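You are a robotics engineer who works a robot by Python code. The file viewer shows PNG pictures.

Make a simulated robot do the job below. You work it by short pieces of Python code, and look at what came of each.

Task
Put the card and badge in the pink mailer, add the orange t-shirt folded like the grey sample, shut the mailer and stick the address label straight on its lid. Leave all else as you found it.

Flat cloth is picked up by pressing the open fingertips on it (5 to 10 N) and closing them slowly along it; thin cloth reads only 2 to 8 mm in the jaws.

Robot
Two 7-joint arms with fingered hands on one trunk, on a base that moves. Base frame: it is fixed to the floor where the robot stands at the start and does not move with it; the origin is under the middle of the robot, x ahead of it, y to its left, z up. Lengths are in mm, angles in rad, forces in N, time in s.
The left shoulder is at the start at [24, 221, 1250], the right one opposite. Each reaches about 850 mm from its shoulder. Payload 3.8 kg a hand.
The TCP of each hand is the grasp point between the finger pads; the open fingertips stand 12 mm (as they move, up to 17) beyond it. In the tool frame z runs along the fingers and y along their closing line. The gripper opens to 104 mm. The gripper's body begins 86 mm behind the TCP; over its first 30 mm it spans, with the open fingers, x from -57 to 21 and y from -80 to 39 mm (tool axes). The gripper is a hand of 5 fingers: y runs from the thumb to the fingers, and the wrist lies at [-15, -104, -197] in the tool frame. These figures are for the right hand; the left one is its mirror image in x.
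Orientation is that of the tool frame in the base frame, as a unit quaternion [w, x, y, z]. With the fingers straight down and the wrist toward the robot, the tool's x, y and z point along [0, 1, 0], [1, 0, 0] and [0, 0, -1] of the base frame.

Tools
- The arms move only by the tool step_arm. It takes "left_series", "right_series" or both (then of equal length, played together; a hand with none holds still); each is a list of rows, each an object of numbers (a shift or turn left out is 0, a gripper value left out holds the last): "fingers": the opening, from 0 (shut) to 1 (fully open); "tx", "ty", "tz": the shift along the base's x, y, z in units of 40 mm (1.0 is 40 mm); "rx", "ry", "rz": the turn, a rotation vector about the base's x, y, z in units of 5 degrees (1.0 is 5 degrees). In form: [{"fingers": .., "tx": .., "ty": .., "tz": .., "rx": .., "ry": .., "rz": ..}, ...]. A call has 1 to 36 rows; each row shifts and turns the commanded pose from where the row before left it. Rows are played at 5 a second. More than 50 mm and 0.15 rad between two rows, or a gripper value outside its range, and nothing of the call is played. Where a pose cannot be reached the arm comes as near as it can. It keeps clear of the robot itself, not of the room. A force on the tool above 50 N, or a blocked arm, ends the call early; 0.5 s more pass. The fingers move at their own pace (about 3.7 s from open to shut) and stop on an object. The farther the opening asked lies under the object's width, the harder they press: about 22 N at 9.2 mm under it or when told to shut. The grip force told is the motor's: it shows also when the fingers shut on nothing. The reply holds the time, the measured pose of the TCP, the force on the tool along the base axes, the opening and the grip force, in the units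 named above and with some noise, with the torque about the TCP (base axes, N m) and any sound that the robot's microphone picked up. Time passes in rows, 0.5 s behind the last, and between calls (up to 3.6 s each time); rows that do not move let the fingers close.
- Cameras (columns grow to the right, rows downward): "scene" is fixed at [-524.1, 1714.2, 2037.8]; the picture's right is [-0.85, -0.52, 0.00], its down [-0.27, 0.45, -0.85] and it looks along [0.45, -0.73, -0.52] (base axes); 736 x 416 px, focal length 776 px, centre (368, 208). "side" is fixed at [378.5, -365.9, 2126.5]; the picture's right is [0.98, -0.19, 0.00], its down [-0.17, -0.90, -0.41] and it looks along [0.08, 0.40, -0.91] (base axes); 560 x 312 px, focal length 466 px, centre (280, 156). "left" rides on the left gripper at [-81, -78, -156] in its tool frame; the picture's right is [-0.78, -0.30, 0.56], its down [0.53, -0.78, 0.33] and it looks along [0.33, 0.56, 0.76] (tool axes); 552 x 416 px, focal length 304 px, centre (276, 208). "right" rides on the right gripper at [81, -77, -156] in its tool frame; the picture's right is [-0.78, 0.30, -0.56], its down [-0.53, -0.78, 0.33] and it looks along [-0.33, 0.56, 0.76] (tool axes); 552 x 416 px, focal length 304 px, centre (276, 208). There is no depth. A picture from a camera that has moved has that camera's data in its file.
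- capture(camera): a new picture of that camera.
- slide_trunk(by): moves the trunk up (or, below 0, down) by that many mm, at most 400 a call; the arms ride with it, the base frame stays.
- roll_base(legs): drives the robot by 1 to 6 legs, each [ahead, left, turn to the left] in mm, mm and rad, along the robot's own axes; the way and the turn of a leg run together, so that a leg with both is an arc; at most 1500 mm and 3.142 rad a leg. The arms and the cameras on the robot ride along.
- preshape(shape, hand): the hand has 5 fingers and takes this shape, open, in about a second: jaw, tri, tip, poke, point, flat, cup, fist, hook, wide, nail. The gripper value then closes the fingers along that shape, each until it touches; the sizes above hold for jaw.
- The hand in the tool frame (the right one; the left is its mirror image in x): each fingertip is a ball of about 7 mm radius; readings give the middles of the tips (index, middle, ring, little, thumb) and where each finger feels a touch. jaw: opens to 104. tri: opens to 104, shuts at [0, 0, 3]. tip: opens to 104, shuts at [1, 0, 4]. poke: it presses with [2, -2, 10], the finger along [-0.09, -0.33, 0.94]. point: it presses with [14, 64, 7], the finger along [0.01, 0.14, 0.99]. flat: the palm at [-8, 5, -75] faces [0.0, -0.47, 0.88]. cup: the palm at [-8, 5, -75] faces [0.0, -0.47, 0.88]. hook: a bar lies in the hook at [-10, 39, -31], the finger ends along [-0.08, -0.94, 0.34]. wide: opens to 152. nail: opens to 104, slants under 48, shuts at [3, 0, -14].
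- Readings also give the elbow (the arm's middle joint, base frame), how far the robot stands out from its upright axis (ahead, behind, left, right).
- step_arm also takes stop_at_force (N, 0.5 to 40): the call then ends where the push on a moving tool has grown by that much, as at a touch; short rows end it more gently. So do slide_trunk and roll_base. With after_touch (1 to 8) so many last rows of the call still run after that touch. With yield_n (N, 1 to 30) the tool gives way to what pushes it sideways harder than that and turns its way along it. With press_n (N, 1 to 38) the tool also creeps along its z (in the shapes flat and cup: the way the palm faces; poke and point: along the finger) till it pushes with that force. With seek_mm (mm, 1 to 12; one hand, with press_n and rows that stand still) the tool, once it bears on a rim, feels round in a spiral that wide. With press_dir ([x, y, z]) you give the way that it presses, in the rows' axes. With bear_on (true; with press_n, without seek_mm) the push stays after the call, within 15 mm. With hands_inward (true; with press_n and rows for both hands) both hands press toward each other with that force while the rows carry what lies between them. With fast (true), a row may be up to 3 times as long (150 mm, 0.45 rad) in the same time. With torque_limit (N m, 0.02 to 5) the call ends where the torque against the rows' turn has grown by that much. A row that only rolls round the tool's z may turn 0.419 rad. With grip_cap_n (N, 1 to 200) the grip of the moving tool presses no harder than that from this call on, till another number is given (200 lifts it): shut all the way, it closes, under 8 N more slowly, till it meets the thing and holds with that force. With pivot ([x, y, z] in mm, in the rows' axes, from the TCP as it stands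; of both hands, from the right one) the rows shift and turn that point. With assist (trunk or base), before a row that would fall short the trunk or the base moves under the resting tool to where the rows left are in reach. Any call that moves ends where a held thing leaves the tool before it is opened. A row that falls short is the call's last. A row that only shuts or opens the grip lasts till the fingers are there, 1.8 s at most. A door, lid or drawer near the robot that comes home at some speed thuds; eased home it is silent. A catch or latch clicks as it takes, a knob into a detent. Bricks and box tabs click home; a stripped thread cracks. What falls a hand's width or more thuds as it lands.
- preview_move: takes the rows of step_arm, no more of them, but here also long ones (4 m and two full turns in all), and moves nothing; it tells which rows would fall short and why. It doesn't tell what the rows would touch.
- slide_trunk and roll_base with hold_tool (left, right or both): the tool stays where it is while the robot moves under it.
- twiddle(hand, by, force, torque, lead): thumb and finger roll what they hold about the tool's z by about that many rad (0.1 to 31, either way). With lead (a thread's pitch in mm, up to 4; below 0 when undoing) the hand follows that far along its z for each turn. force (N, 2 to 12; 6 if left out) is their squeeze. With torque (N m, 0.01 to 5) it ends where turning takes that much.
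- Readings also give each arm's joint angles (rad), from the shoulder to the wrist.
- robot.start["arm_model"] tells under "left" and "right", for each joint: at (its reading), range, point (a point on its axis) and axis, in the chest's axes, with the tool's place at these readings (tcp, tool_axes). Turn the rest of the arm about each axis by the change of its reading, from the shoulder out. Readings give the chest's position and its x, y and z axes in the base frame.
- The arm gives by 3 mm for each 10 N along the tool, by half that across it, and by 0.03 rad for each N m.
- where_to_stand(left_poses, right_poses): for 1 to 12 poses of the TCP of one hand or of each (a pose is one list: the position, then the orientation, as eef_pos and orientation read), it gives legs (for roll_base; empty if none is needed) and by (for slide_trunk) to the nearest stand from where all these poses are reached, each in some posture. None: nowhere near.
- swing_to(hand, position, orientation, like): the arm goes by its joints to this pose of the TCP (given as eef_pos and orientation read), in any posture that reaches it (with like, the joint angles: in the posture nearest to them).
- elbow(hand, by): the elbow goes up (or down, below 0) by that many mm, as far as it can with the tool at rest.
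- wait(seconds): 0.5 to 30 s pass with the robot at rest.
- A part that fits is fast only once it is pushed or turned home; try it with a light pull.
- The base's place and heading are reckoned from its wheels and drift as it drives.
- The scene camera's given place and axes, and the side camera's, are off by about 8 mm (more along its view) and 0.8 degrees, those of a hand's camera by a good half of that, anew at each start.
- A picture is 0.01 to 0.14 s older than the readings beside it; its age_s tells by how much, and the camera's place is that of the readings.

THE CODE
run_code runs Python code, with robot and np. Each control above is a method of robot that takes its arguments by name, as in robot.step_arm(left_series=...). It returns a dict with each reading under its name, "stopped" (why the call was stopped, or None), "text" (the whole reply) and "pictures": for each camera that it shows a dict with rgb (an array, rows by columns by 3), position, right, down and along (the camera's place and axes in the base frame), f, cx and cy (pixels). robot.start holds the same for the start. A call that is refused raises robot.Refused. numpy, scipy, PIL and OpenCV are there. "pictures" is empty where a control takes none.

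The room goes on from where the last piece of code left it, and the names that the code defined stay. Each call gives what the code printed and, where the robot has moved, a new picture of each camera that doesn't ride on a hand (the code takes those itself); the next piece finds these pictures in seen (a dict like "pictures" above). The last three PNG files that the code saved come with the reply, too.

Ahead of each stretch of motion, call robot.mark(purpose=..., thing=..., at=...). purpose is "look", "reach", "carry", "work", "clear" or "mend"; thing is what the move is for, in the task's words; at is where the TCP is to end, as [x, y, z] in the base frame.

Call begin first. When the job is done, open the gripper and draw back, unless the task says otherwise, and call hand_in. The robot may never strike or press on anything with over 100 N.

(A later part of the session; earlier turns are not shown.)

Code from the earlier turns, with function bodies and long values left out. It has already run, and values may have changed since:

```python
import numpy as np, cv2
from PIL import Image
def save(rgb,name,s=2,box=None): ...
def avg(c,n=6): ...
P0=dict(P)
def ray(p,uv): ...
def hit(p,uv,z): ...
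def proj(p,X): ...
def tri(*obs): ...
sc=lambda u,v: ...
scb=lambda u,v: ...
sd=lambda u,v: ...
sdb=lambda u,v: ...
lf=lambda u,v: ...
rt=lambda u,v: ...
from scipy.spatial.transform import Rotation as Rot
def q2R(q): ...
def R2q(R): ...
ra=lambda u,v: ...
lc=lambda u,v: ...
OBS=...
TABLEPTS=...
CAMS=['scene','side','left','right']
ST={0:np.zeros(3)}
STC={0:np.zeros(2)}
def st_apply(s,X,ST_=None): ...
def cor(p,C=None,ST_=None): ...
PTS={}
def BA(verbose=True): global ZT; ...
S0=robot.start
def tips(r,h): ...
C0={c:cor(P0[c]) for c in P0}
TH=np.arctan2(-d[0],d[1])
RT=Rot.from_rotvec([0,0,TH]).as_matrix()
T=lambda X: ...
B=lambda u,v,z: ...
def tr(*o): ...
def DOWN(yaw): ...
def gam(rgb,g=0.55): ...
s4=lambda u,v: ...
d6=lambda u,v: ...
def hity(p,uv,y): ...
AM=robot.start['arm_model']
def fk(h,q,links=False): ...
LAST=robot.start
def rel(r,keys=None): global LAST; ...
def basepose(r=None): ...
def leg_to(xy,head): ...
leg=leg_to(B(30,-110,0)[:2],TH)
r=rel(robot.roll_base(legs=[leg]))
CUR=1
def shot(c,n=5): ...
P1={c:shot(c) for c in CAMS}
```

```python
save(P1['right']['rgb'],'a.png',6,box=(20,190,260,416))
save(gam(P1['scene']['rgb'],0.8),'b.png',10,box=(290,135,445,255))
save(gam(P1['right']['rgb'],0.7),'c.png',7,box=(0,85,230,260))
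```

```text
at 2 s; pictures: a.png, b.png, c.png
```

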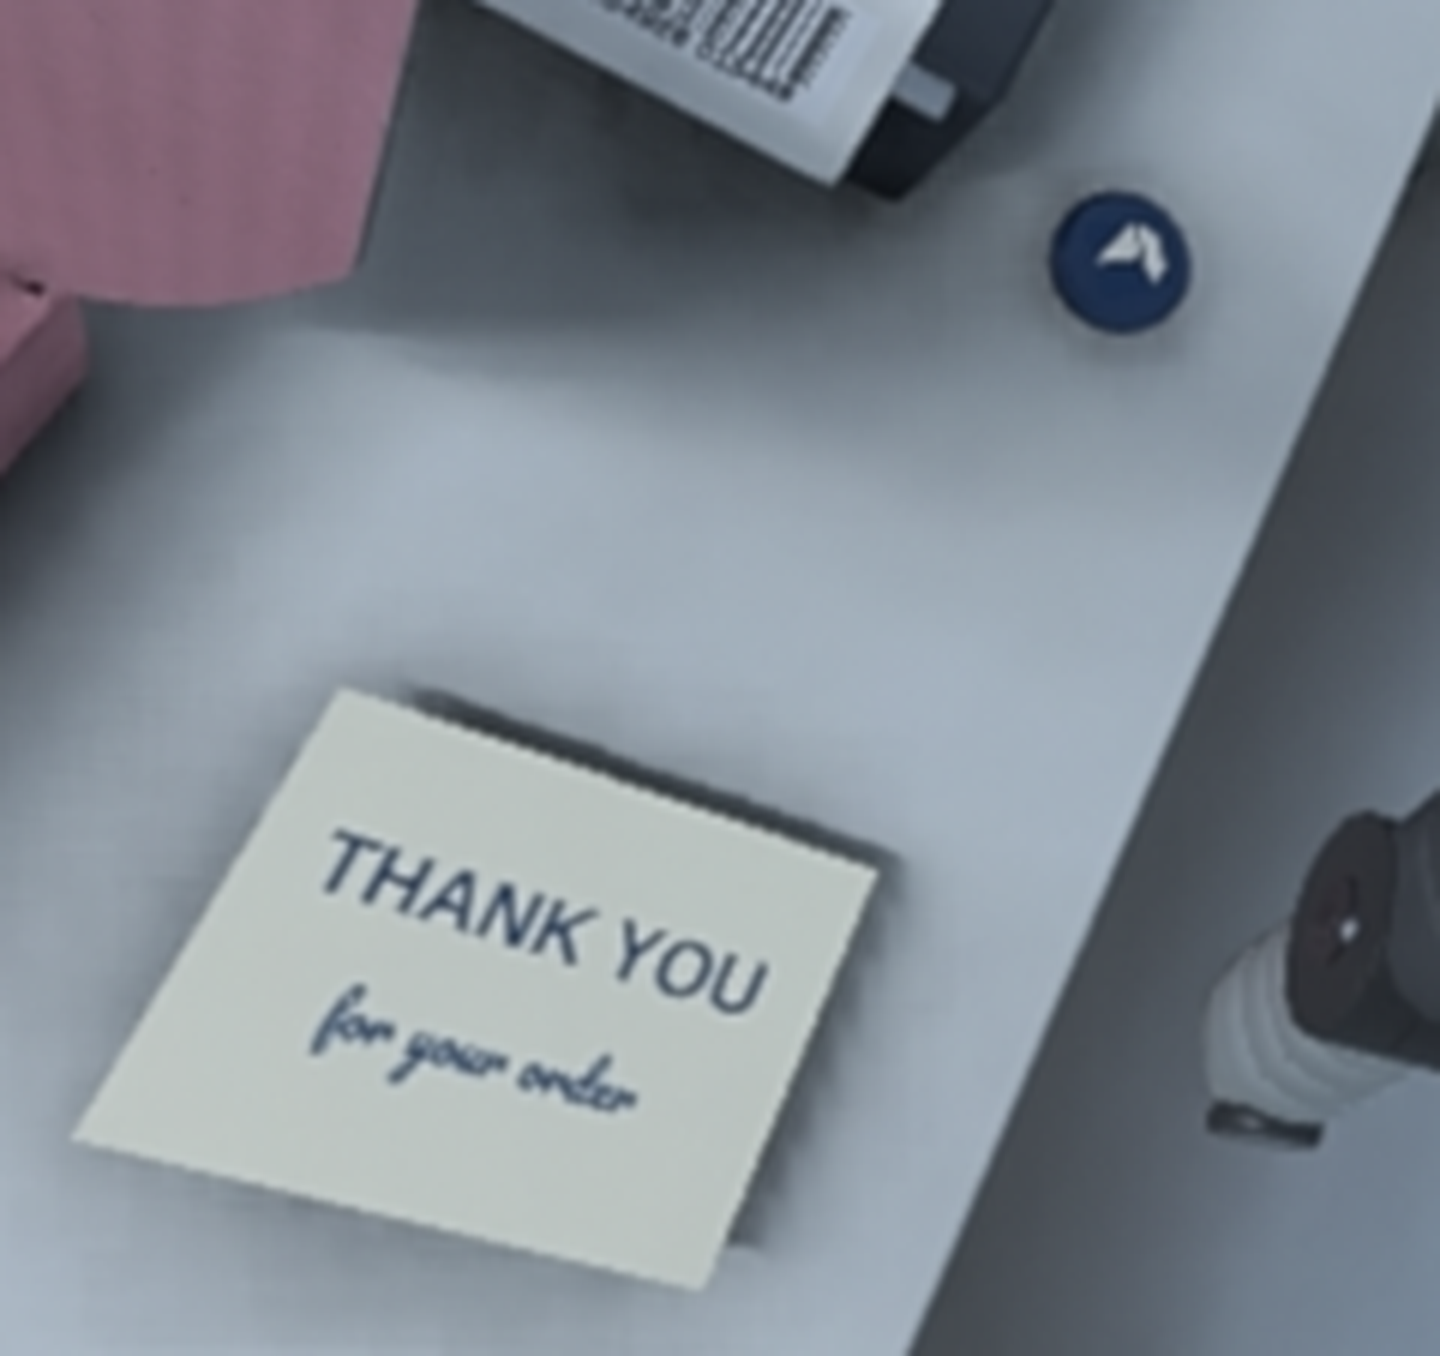

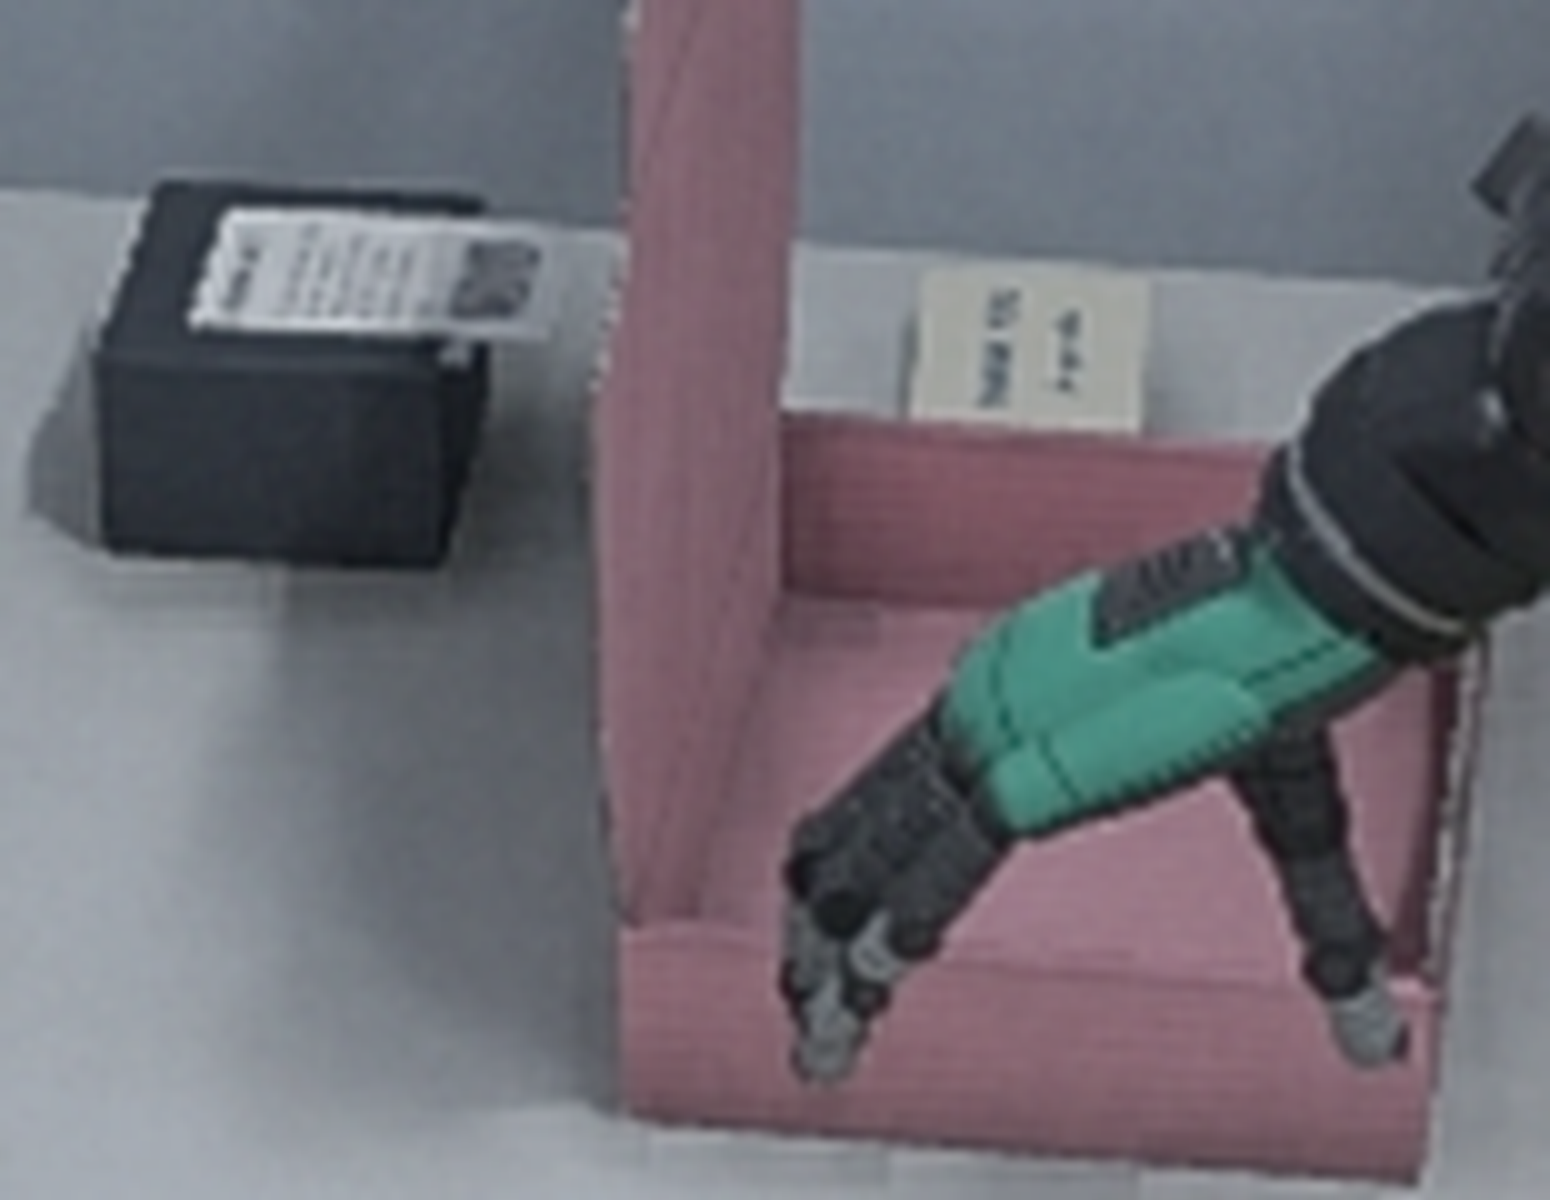

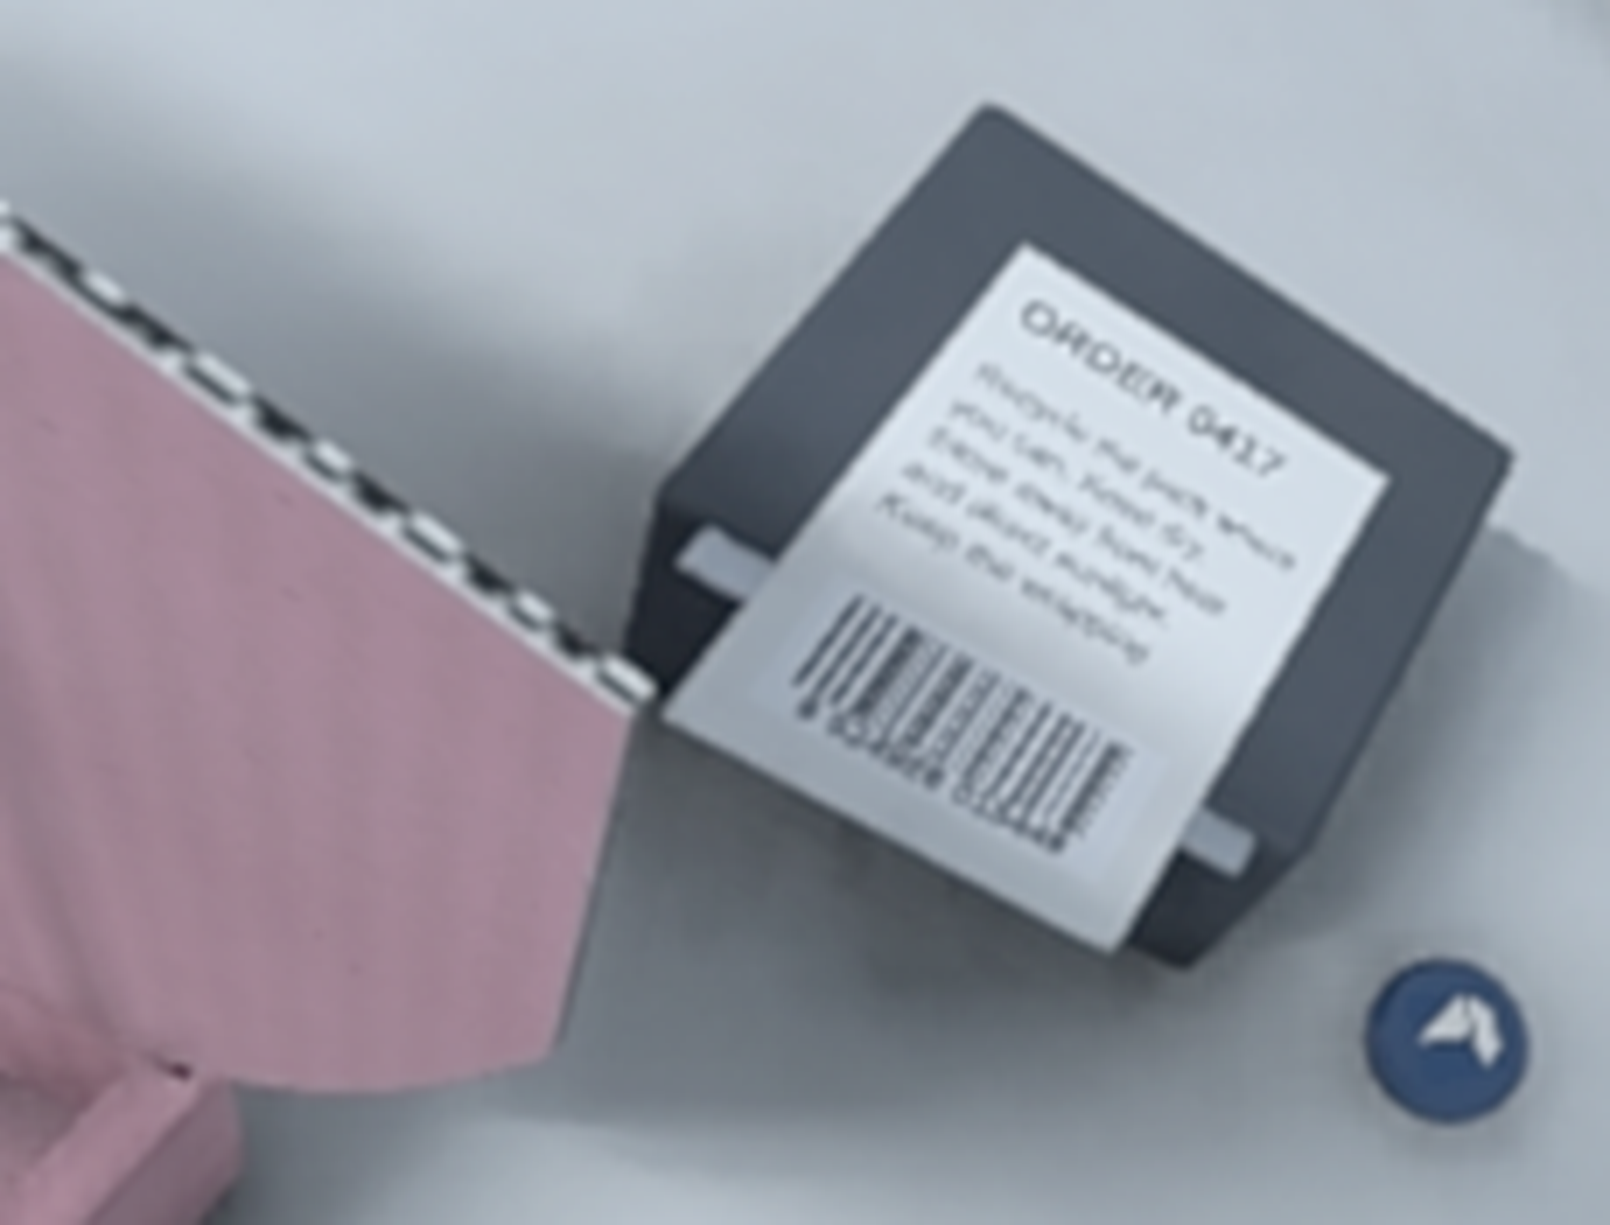

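```python
r1a=lambda u,v:(P1['right'],(20+u/6,190+v/6))
r1c=lambda u,v:(P1['right'],(u/7,85+v/7))
r1=lambda u,v:(P1['right'],(u/2.5,v/2.5))
l1=lambda u,v:(P1['left'],(u/2.5,v/2.5))
s1b=lambda u,v:(P1['scene'],(290+u/10,135+v/10))
OBS['c1'].append(r1a(340,685)); OBS['c2'].append(r1a(69,1138)); OBS['c3']+= [r1a(881,871),s1b(926,262)]
OBS['c4']=[r1a(703,1294),ra(1056,1544),s1b(1154,272)]
OBS['badge'].append(r1a(1121,262))
OBS['lNR']=[sdb(1272,1016),ra(735,480),r1c(1112,955)]; OBS['lNL'].append(r1c(661,716)); OBS['lFL'].append(r1c(1024,241)); OBS['lFR'].append(r1c(1392,477))
OBS['pFL'].append(r1c(987,98)); OBS['pFR'].append(r1c(1517,454)); OBS['tFR'].append(r1(726,334))
OBS['pNRb']=[r1c(1192,971),ra(814,620)]; TABLEPTS['pNRb']=0
OBS['wRt']=[r1c(645,708),sdb(1106,904),scb(679,194)]
OBS['hemN'].append(l1(1337,453)); OBS['hemF'].append(l1(982,116)); OBS['pitN'].append(l1(864,708)); OBS['pitF'].append(l1(696,343))
OBS['slvNl'].append(l1(913,755)); OBS['slvFl'].append(l1(696,300)); OBS['slvFt'].append(l1(605,325))
OBS['hull1'].append(l1(767,444));OBS['hull2'].append(l1(734,441));OBS['hull3'].append(l1(801,513))
BA()
for n in('c1','c2','c3','c4','badge','lNR','lNL','lFL','lFR','pFL','pFR','pNRb','wRt'): print(n,T(PTS[n]))
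```

```text
hemN [322.3 265.2 782.5] [[0.4, -0.3], [0.1, -0.1], [-0.3, 0.0], [-0.1, 0.1]]
hemF [625.8 398.  783. ] [[-0.1, 0.4], [-0.1, 0.4], [-0.0, -0.0], [-0.1, -0.3]]
pitN [215.7 504.  782.4] [[0.3, -0.1], [-0.7, -0.2], [-0.7, -0.1], [0.5, -0.6]]
pitF [521.5 639.6 782.1] [[-0.0, -0.3], [-0.6, -0.1], [-0.1, 0.1], [-0.1, -0.9]]
slvNl [188.1 476.5 782.9] [[-0.2, 0.1], [-0.2, -0.0], [0.5, -0.0]]
slvNt [100.6 538.8 783. ] [[-0.3, 0.1], [-0.2, 0.6]]
slvFl [563.3 640.8 782.8] [[0.2, 0.2], [0.6, -0.6], [0.4, 0.1], [0.1, -0.0]]
slvFt [576.7 748.  782.7] [[0.0, -0.1], [0.2, 0.2], [-1.1, 0.6]]
tFR [1082.7 -114.1  780.4] [[0.4, -0.3], [0.1, -0.6], [0.1, 0.1]]
tNR [ 425.9 -402.   780.7] [[0.0, 0.0], [0.0, -0.1]]
badge [ 775.7 -178.5  783.8] [[-0.1, 0.2], [0.0, -0.0], [-0.0, -0.4]]
c1 [ 589.5 -155.1  804.3] [[-0.1, -0.1], [-0.1, 0.0], [0.2, 0.1]]
c2 [ 524.1 -189.8  805.3] [[-0.1, -0.1], [-0.0, 0.1], [0.2, 0.1]]
c3 [ 638.2 -248.   807. ] [[0.0, -0.1], [0.6, -0.3], [-0.4, 0.3], [-0.1, 0.1]]
bNL [266.1 101.6 847. ] [[-0.3, -0.0], [-0.2, 0.1]]
bNR [ 387.8 -174.8  841.9] [[0.2, 0.0], [0.1, -0.1]]
bFL [472.6 193.8 845.9] [[0.0, -0.1], [0.3, -0.3], [0.5, 0.4]]
bFLb [472.8 192.9 780.8] [[0.0, 0.2], [0.0, -0.2]]
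lNR [ 698.7 -131.7  855. ] [[-0.0, 0.2], [-0.3, -0.0], [0.2, -0.2]]
lNL [664.6 -62.8 857.2] [[0.0, 0.1], [-0.2, 0.3], [0.2, -0.7]]
lFL [767.5 -11.9 856.5] [[-0.2, -0.2], [-0.1, -0.0], [-0.2, 0.4]]
lFR [801.4 -81.2 857.3] [[-0.0, -0.1], [0.2, 0.1], [-0.0, -0.1], [-0.6, 0.1]]
hull1 [406.3 570.3 782.9] [[-0.5, -0.0], [-0.1, 0.5], [-0.0, 0.6], [0.3, 0.0]]
hull2 [416.2 600.2 782.5] [[0.2, -0.1], [0.5, -0.3], [0.1, 0.1], [-0.4, 0.3]]
hull3 [346.7 544.3 783.1] [[0.2, 0.4], [1.1, 0.1], [0.0, 0.0], [-0.2, -0.0]]
pFR [833.1 -88.2 855. ] [[0.1, 0.1], [-0.0, -0.2], [0.4, 0.1], [-0.0, -0.1]]
pFL [781.5  17.6 855.6] [[0.0, 0.1], [-0.0, 0.2], [0.1, -0.4]]
c4 [ 572.8 -282.9  806. ] [[-0.1, 0.4], [0.1, -0.1], [-0.5, 0.1]]
pNRb [ 739.9 -134.6  780.7] [[-0.2, -0.4], [0.3, 0.3]]
wRt [ 607.6 -117.  1037.1] [[-0.1, 0.2], [0.0, -0.1], [-0.2, -0.1]]
known None
scene [-0.4  3.7  9.9] [-0.11, -0.22, -0.06]
side [-0.6 -0.7 -3.5] [0.23, 0.18, -0.26]
left [-0.2  2.1  2.6] [0.06, -0.2, -0.04]
right [ 4.  -0.4 -1.8] [0.05, 0.53, 0.14]
ZT 780.6910293762003 {0: (array([0., 0.]), np.float64(0.0)), 1: (array([ 1.9, -3.1]), np.float64(-0.44))}
c1 [ 476.8 -379.8  804.3]
c2 [ 402.9 -385.2  805.3]
c3 [ 483.9 -484.4  807. ]
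c4 [ 409.9 -490.   806. ]
badge [ 637.7 -476.3  783.8]
lNR [ 586.1 -402.5  855. ]
lNL [ 582.8 -325.6  857.2]
lFL [ 697.4 -320.6  856.5]
lFR [ 700.4 -397.7  857.3]
pFL [ 722.1 -299.3  855.6]
pFR [ 726.7 -416.9  855. ]
pNRb [ 622.7 -421.8  780.7]
wRt [ 508.7 -352.3 1037.1]
at 2 s; pictures: none, as the robot has not moved
```

```python
from PIL import ImageDraw
def overlay(p,name,s,box,pts=(),circles=(),g=1.0):
    im=Image.fromarray(gam(p['rgb'],g)).crop(box); im=im.resize((int(im.width*s),int(im.height*s)),Image.LANCZOS); d=ImageDraw.Draw(im)
    for cam,X,rad,col in circles:
        uv=proj(cam,X); rr=cam['f']*rad/((X-cam['position'])@cam['along'])*s; x,y=(uv[0]-box[0])*s,(uv[1]-box[1])*s
        d.ellipse([x-rr,y-rr,x+rr,y+rr],outline=col)
    for uv,col in pts:
        x,y=(uv[0]-box[0])*s,(uv[1]-box[1])*s; d.line([x-6,y,x+6,y],fill=col); d.line([x,y-6,x,y+6],fill=col)
    im.save(name)
def mountcam(p):
    q=dict(p); q['st']=0; return cor(q)
for h,nm,box in(('right','a.png',(200,150,380,400)),('left','b.png',(172,150,352,400))):
    p=P1[h]; t=tips(p['read'],h)
    overlay(p,nm,5.5,box,circles=[(p,x,7,'red') for x in t]+[(mountcam(p),x,7,'yellow') for x in t],g=0.7)
```

```text
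at 2 s; pictures: a.png, b.png
```

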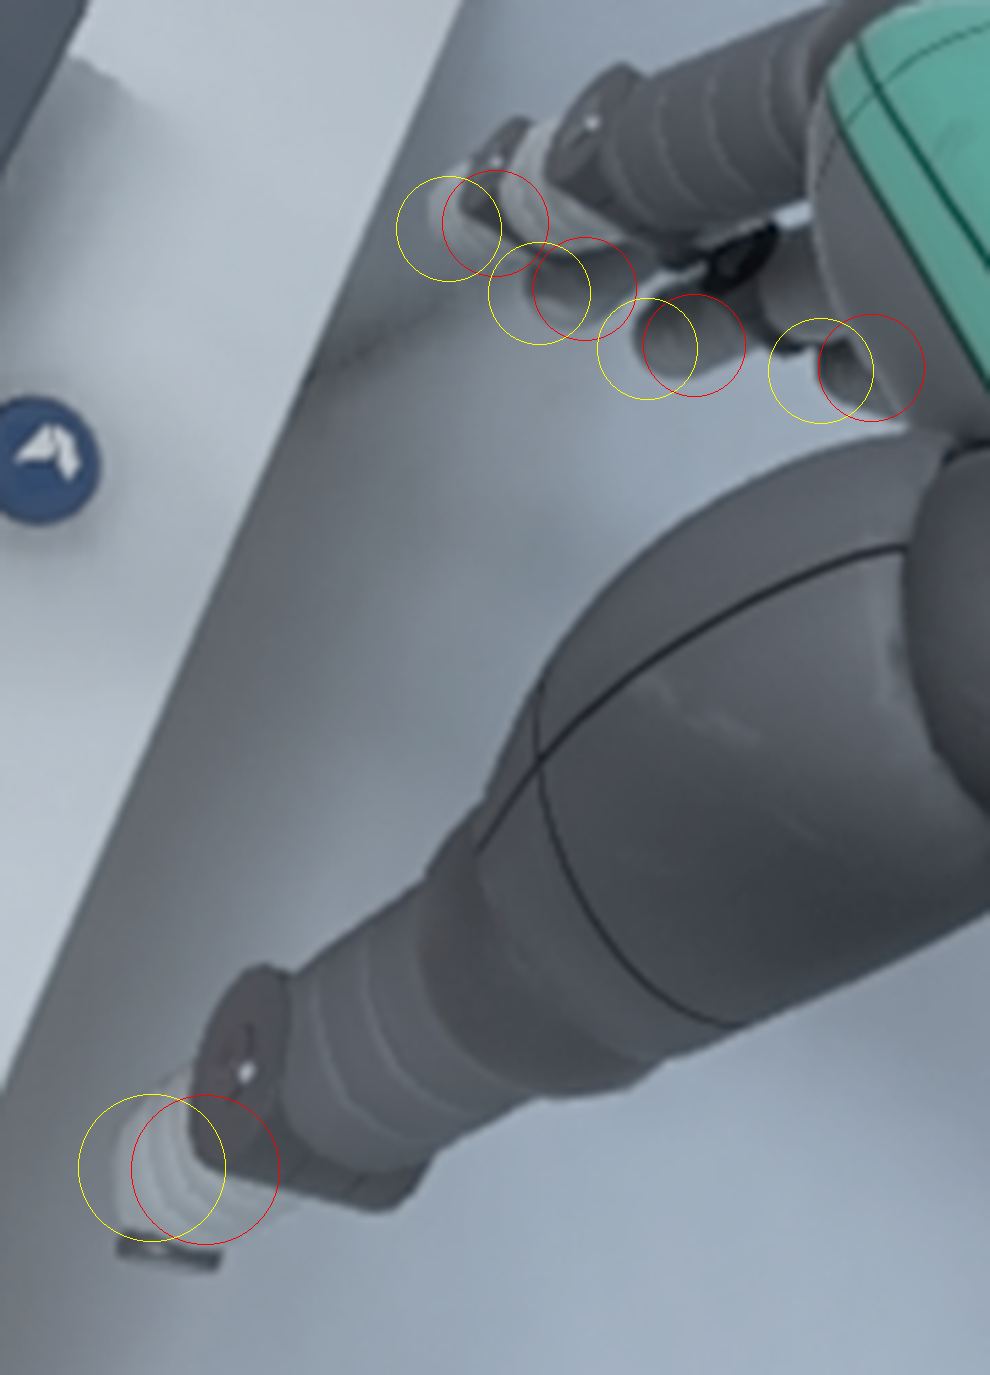

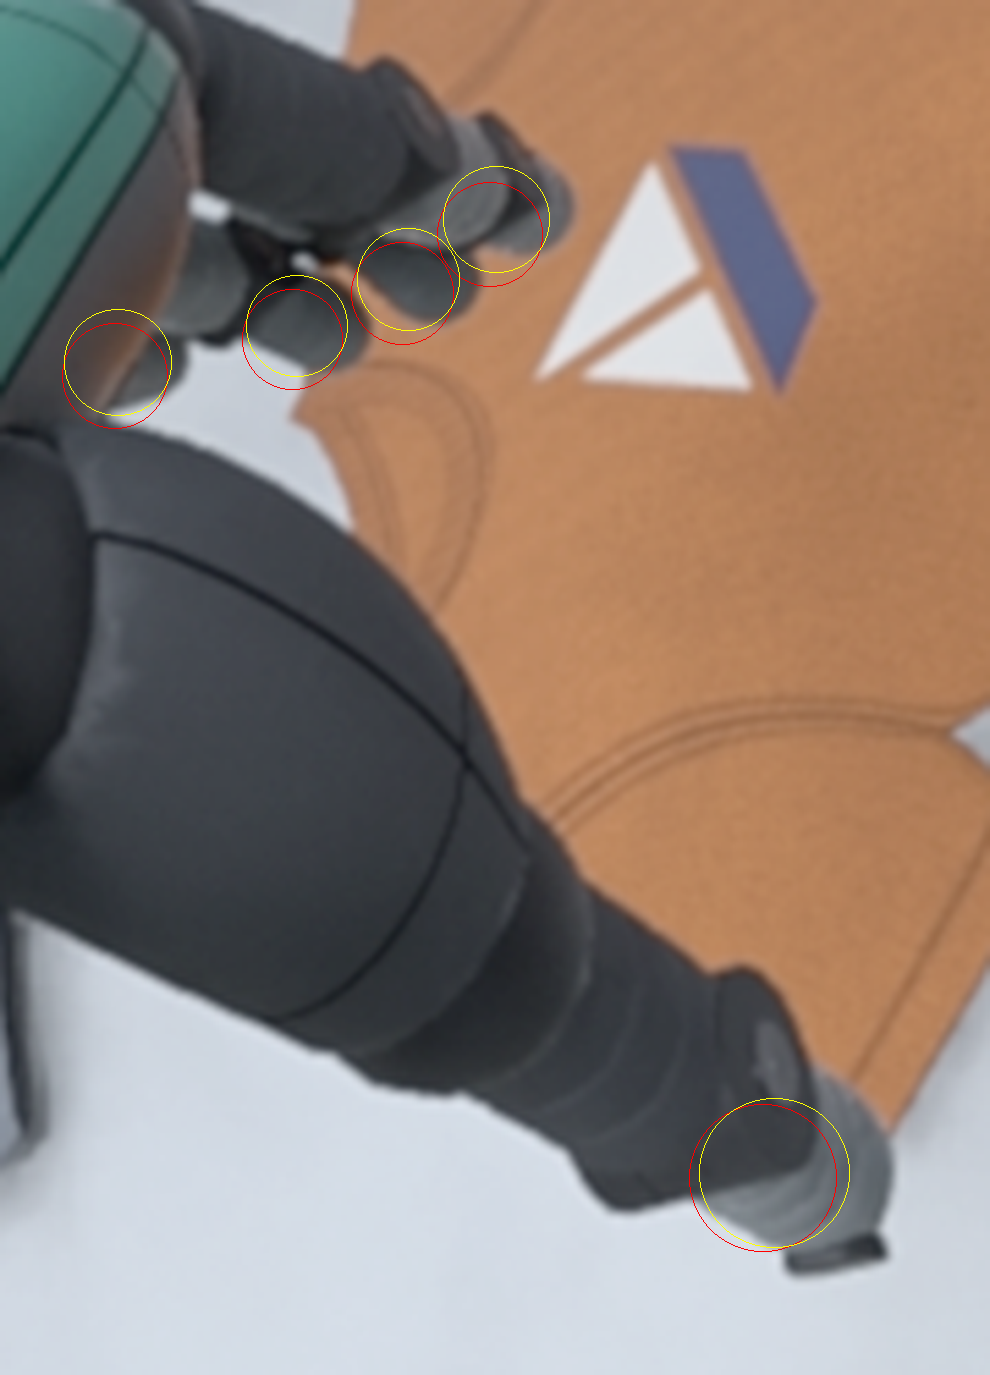

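```python
from scipy.interpolate import PchipInterpolator, CubicSpline
MOUNT={'right':np.array([1.6,1.2,0]),'left':np.array([-3.8,2.0,0])}
def hc(p): # hand camera in told frame, fingertip-calibrated
    q=dict(p); Bm=np.array([p['right'],p['down'],p['along']]).T; q['position']=p['position']+Bm@MOUNT[p['cam']]; return q
def W(u,v,z): # table coords -> told base coords
    a=ST[CUR]; c=np.r_[STC[CUR],0]; R=Rot.from_rotvec([0,0,a[2]]).as_matrix()
    return R.T@(B(u,v,z)-c-np.r_[a[:2],0])+c
def TW(X): return T(st_apply(CUR,X)[0])
def RW(): return Rot.from_rotvec([0,0,TH-ST[CUR][2]]).as_matrix()
D0=np.array([[0,1,0],[1,0,0],[0,0,-1]],float)
def ORI(yaw=0,pitch=0,roll=0):
    # table axes; pitch>0 swings the fingers forward (along the heading); roll>0 swings them to the left
    return RW()@Rot.from_euler('z',yaw,degrees=True).as_matrix()@Rot.from_euler('x',roll,degrees=True).as_matrix()@Rot.from_euler('y',-pitch,degrees=True).as_matrix()@D0
def pose(h,r=None):
    r=r or LAST; return np.array(r[h+'_eef_pos'],float),q2R(r[h+'_orientation'])
def curve(h,wps,start=None):
    p0,R0=start or pose(h); ps=[p0];Rs=[R0]
    for w in wps:
        ps.append(np.array(w[0],float) if w[0] is not None else ps[-1]); Rs.append(w[1] if len(w)>1 and w[1] is not None else Rs[-1])
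    return ps,Rs
def plan(spec,step=36,astep=0.11,n=None,ease=True,start=None,fing=None):
    """spec: {hand:[(pos,R),...]} same count per hand. fing: {hand:[(frac,val),..]}"""
    cs={h:curve(h,w,(start or {}).get(h)) for h,w in spec.items()}
    K=len(next(iter(cs.values()))[0])
    seg=[max(max(np.linalg.norm(ps[i+1]-ps[i])/step,Rot.from_matrix(Rs[i+1]@Rs[i].T).magnitude()/astep,1e-3) for ps,Rs in cs.values()) for i in range(K-1)]
    s=np.r_[0,np.cumsum(seg)]; out={}
    itp={}
    for h,(ps,Rs) in cs.items():
        pt=np.array([T(p) for p in ps])
        mid=Rot.from_matrix(Rs[len(Rs)//2]); rv=np.array([(Rot.from_matrix(R)*mid.inv()).as_rotvec() for R in Rs])
        if K==2: 
            itp[h]=((lambda x,pt=pt:pt[0]+(pt[1]-pt[0])*(x/s[-1])[:,None]),(lambda x,rv=rv:rv[0]+(rv[1]-rv[0])*(x/s[-1])[:,None]),mid)
        else: itp[h]=(PchipInterpolator(s,pt),PchipInterpolator(s,rv),mid)
    x=np.linspace(0,s[-1],400); L=np.zeros(399)
    for h,(fp,fr,mid) in itp.items():
        L=np.maximum(L,np.maximum(np.linalg.norm(np.diff(fp(x),axis=0),axis=1)/step,np.linalg.norm(np.diff(fr(x),axis=0),axis=1)/astep))
    L=np.r_[0,np.cumsum(L+1e-9)]
    N=n or max(1,int(np.ceil(L[-1]+(1.4 if ease and L[-1]>1 else 0))))
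    w=np.ones(N)
    if ease and N>=3: w[0]=0.5; w[-1]=0.4
    if ease and N>=7: w[1]=0.9; w[-2]=0.8
    xs=np.interp(np.r_[0,np.cumsum(w)]/w.sum()*L[-1],L,x)
    for h,(fp,fr,mid) in itp.items():
        pp=fp(xs)@RT.T; RR=Rot.from_rotvec(fr(xs))*mid; rows=[]
        for i in range(N):
            d=(pp[i+1]-pp[i])/40; a=np.degrees((RR[i+1]*RR[i].inv()).as_rotvec())/5
            rows.append(dict(zip(['tx','ty','tz','rx','ry','rz'],[float(k) for k in np.r_[d,a]])))
        if fing and h in fing:
            for fr_,val in fing[h]: rows[min(N-1,int(fr_*N))]['fingers']=float(val)
        out[h+'_series']=rows
    return out
def brief(r):
    s='t %.1f stopped=%s'%(r['t'],r['stopped'])
    for h in('left','right'):
        s+='\n %s tcp(table) %s F %s grip %.1f/%.1fN elbow %s q %s'%(h,TW(r[h+'_eef_pos']),RW().T@np.array(r[h+'_wrist_force']),r[h+'_grip_width'],r[h+'_finger_force'],TW(r[h+'_elbow']).round(),np.round(r[h+'_joint angles'],2).tolist())
    std=('t:','left_eef','left_ori','left_wri','left_mom','left_grip','left_finger_f','left_shape','left_fingertips','left_joint','left_elbow','right_eef','right_ori','right_wri','right_mom','right_grip','right_finger_f','right_shape','right_fingertips','right_joint','right_elbow','trunk tr','robot x','stands','chest')
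    for l in r['text'].split('\n'):
        if l and not l.startswith(std): s+='\n  | '+l
    print(s)
def pre(pl):
    t=robot.preview_move(**pl)['text']; print('PREVIEW',t.split('\n')[0] if 'short' not in t else '\n'.join(l for l in t.split('\n') if 'fingertips' not in l)); return 'would fall short' not in t
def go(pl,check=True,**kw):
    if check and not pre(pl): print('NOT RUN'); return None
    r=rel(robot.step_arm(**pl,**kw)); brief(r); return r
tgt=W(443,-432.5,852)
pl=plan({'right':[(W(455,-436,960),ORI(3)),(tgt,ORI(4))]},fing={'right':[(0,0.93)]})
print(len(pl['right_series'])); ok=pre(pl)
if ok:
    robot.mark(purpose='reach',thing='card',at=W(443,-432.5,805).tolist())
    rel(robot.preshape(shape='tri',hand='right'))
    r=go(pl); print(r['right_fingertips'])
    Pa=shot('right'); save(Pa['rgb'],'a.png',2.5)
```

```text
8
PREVIEW every row is in reach
PREVIEW every row is in reach
t 5.4 stopped=None
 left tcp(table) [ 346.   323.7 1060.3] F [-0.4 -0.2 -0.2] grip 103.6/0.1N elbow [  -7.  308. 1043.] q [-0.32, 0.66, 0.93, 2.35, 1.07, -1.68, -0.01]
 right tcp(table) [ 443.2 -432.7  851.3] F [ 0.4 -0.5  0.3] grip 96.6/0.0N elbow [  19. -527. 1033.] q [-0.24, 0.72, 0.05, 2.06, 0.56, -1.05, 0.24]
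  | right joints allow a turn about the tool's z of: [2.269, -3.491]
[[8.9, 55.4, 4.1], [-8.6, 55.2, 3.8], [-25.4, -6.6, -55.5], [-36.0, -8.1, -60.9], [0.1, -56.9, 2.8]]
at 5 s; pictures: scene, side, a.png
```

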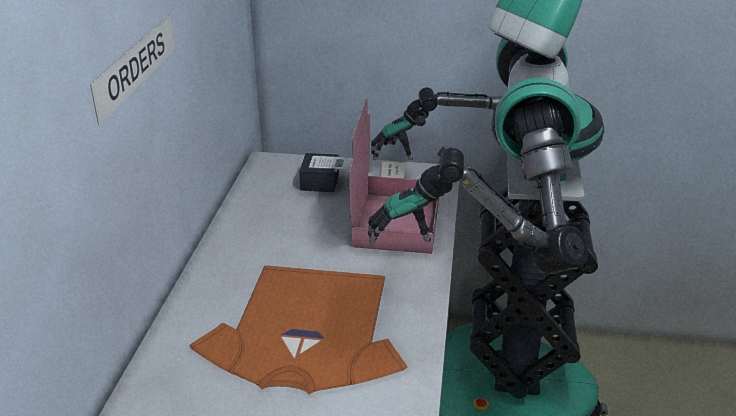

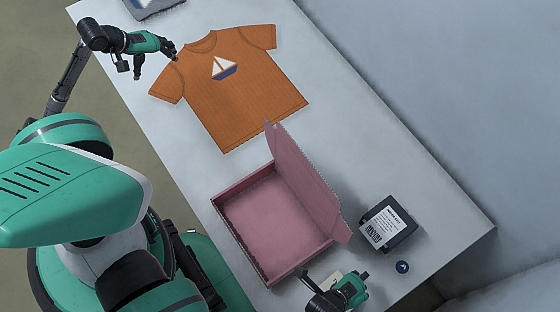

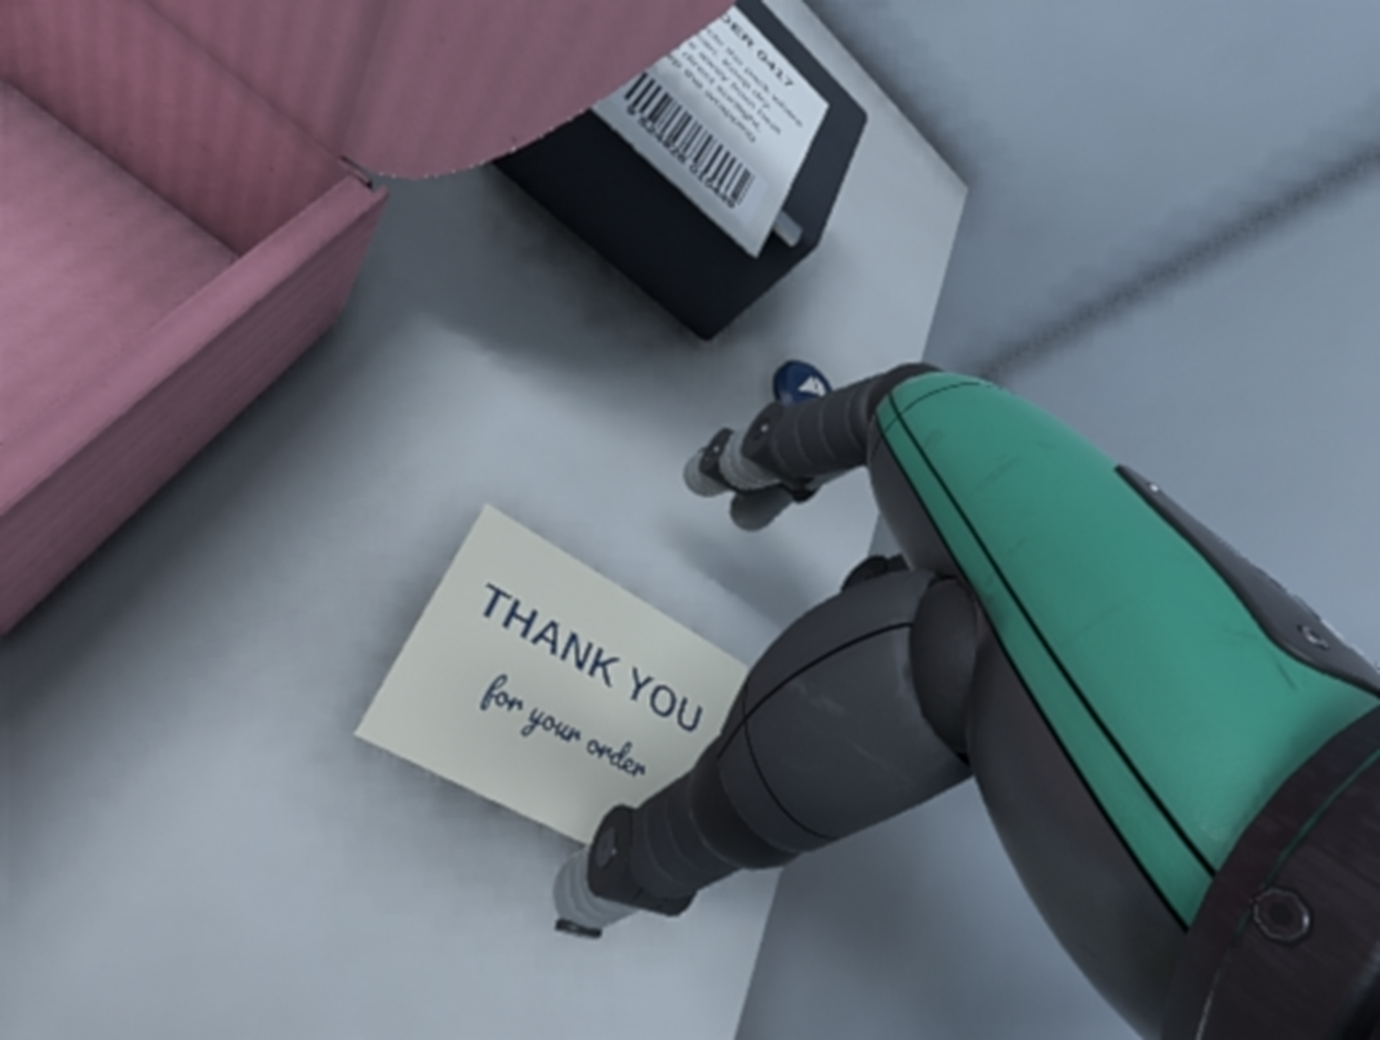

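```python
pa=lambda u,v:(Pa,(u/2.5,v/2.5))
H=lambda o:(hc(o[0]),o[1])
for n,a,b in(('c1',pa(486,503),r1a(340,685)),('c2',pa(354,734),r1a(69,1138)),('lNR',pa(757,257),r1c(1112,955)),('lFR',pa(829,104),r1c(1392,477)),('pNRb',pa(709,341),r1c(1192,971)),('pFR',pa(868,114),r1c(1517,454)),('tFR',pa(968,186),r1(726,334))):
    X,e=tri(H(a),H(b)); print(n,TW(X),e,'| at model z',TW(hit(*H(a),PTS[n][2])),'model',T(PTS[n]))
for z in(803,805.5,808):
    A=[TW(hit(*H(pa(*uv)),z)) for uv in((486,503),(354,734),(750,666),(585,843))]; print(z,A,np.linalg.norm(A[0]-A[1]))
```

```text
c1 [ 472.9 -377.4  802.6] [0.7 0.7] | at model z [ 471.8 -377.9  804.3] model [ 476.8 -379.8  804.3]
c2 [ 399.3 -382.9  804.2] [0.5 0.5] | at model z [ 398.9 -383.3  805.3] model [ 402.9 -385.2  805.3]
lNR [ 581.  -399.9  854.3] [0.7 0.7] | at model z [ 579.7 -400.4  855. ] model [ 586.1 -402.5  855. ]
lFR [ 696.9 -395.4  853.7] [0.7 0.7] | at model z [ 688.8 -395.2  857.3] model [ 700.4 -397.7  857.3]
pNRb [ 616.3 -418.8  781.7] [0.6 0.6] | at model z [ 617.2 -419.7  780.7] model [ 622.7 -421.8  780.7]
pFR [ 721.2 -413.7  852.3] [0.6 0.6] | at model z [ 714.9 -413.4  855. ] model [ 726.7 -416.9  855. ]
tFR [ 934.  -534.3  779.5] [0.6 0.6] | at model z [ 931.5 -534.1  780.4] model [ 944.6 -541.3  780.4]
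803 [array([ 472.5, -378. ,  803. ]), array([ 399.4, -383.6,  803. ]), array([ 480.5, -482.3,  803. ]), array([ 404.3, -451.7,  803. ])] 73.32996330133773
805.5 [array([ 471.1, -377.8,  805.5]), array([ 398.9, -383.3,  805.5]), array([ 479. , -480.8,  805.5]), array([ 403.8, -450.6,  805.5])] 72.42863856716869
808 [array([ 469.7, -377.6,  808. ]), array([ 398.4, -383. ,  808. ]), array([ 477.6, -479.3,  808. ]), array([ 403.2, -449.5,  808. ])] 71.52731383299948
at 5 s; pictures: none, as the robot has not moved
```

```python
pl=plan({'right':[(W(440.5,-433,803),ORI(4.3))]},step=22)
pl['right_series'].append({'fingers':66/104})
pl['right_series']+= [{},{}]
r=go(pl,grip_cap_n=4); print(r['right_fingertips'])
Pb=shot('right'); save(Pb['rgb'],'a.png',2.5)
```

```text
PREVIEW every row is in reach
t 7.9 stopped=None
 left tcp(table) [ 346.   323.7 1060.3] F [-0.4 -0.2 -0.2] grip 103.6/0.0N elbow [  -7.  308. 1043.] q [-0.32, 0.66, 0.93, 2.35, 1.07, -1.68, -0.01]
 right tcp(table) [ 440.9 -432.9  803.3] F [ 0.3 -0.   0.2] grip 63.3/1.2N elbow [  15. -516. 1024.] q [-0.25, 0.68, -0.01, 1.95, 0.52, -0.93, 0.2]
  | left_mean force: [-0.27, -0.38, -0.17]
  | right_mean force: [0.17, 0.0, 0.19]
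  | right_touch: [[9.2, 39.0, -10.2], -, -, -, [1.3, -34.8, -0.6]]
  | right joints allow a turn about the tool's z of: [3.84, -3.316]
[[8.6, 40.9, 3.9], [-8.8, 37.7, 3.9], [-25.2, -6.2, -60.7], [-35.9, -6.8, -66.0], [0.4, -39.9, 3.2]]
at 8 s; pictures: scene, side, a.png
```

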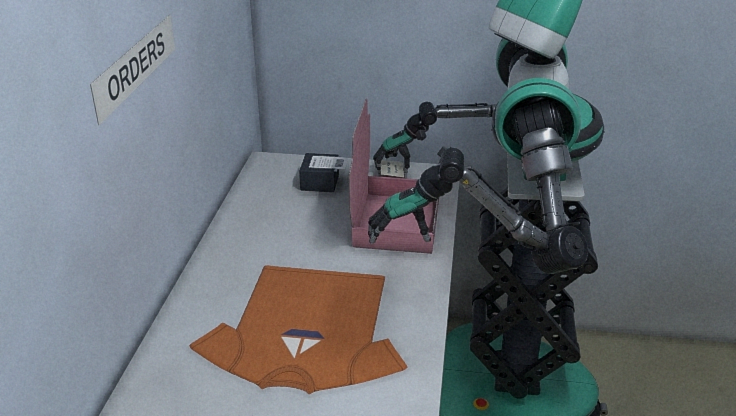

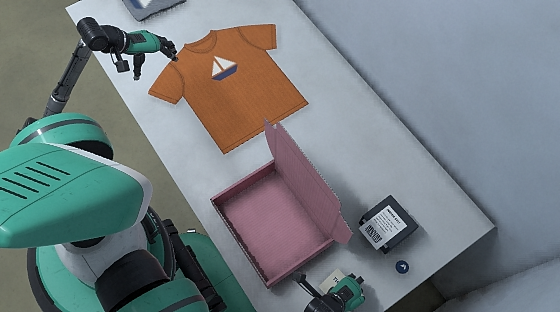

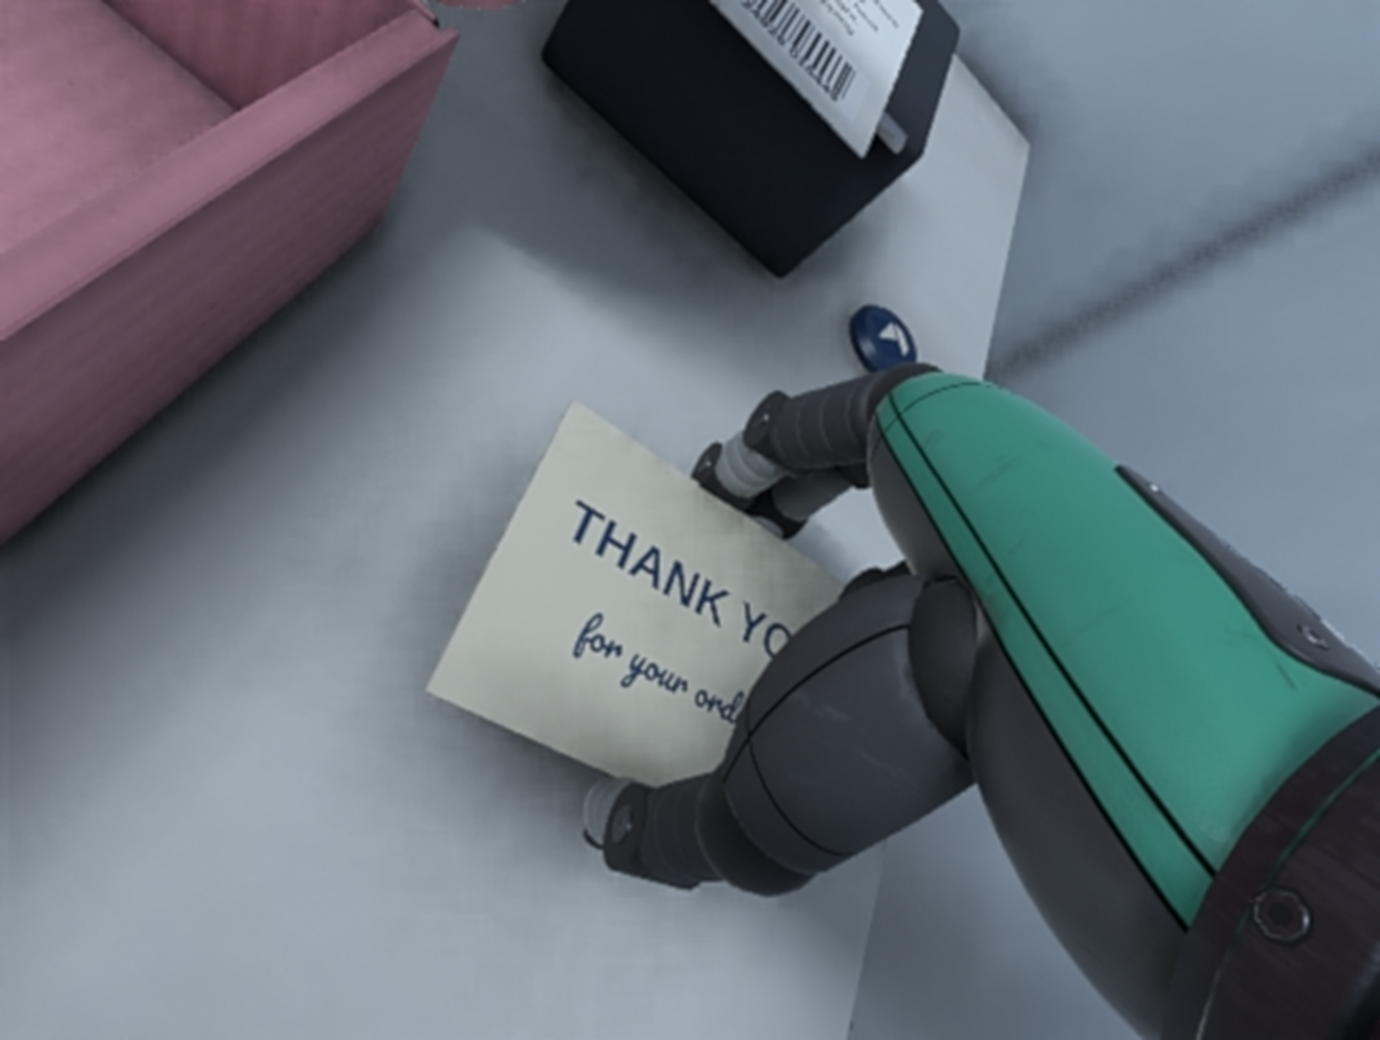

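```python
robot.mark(purpose='carry',thing='card',at=W(395,-205,798).tolist())
pl=plan({'right':[(W(440,-432,835),ORI(4)),(W(425,-420,885),ORI(3))]},step=20)
r=go(pl); print(r['right_fingertips'])
Pb2=shot('right'); save(Pb2['rgb'],'a.png',2.5); save(shot('scene')['rgb'],'b.png',8,box=(330,90,480,220))
```

```text
PREVIEW every row is in reach
t 9.5 stopped=None
 left tcp(table) [ 345.9  323.7 1060.3] F [-0.3 -0.2 -0.2] grip 103.6/0.0N elbow [  -7.  308. 1043.] q [-0.32, 0.66, 0.93, 2.35, 1.07, -1.68, -0.01]
 right tcp(table) [ 424.2 -420.   885.1] F [0.2 0.  0.1] grip 64.0/0.3N elbow [   8. -532. 1039.] q [-0.3, 0.74, 0.11, 2.21, 0.56, -1.16, 0.31]
  | right_touch: [[8.4, 39.2, -10.7], -, -, -, [0.4, -34.1, -0.9]]
  | right joints allow a turn about the tool's z of: [1.92, -3.665]
[[8.3, 40.5, 4.0], [-9.3, 38.0, 3.7], [-24.5, -6.9, -55.5], [-35.7, -8.1, -63.3], [1.1, -40.6, 3.3]]
at 10 s; pictures: scene, side, a.png, b.png
```

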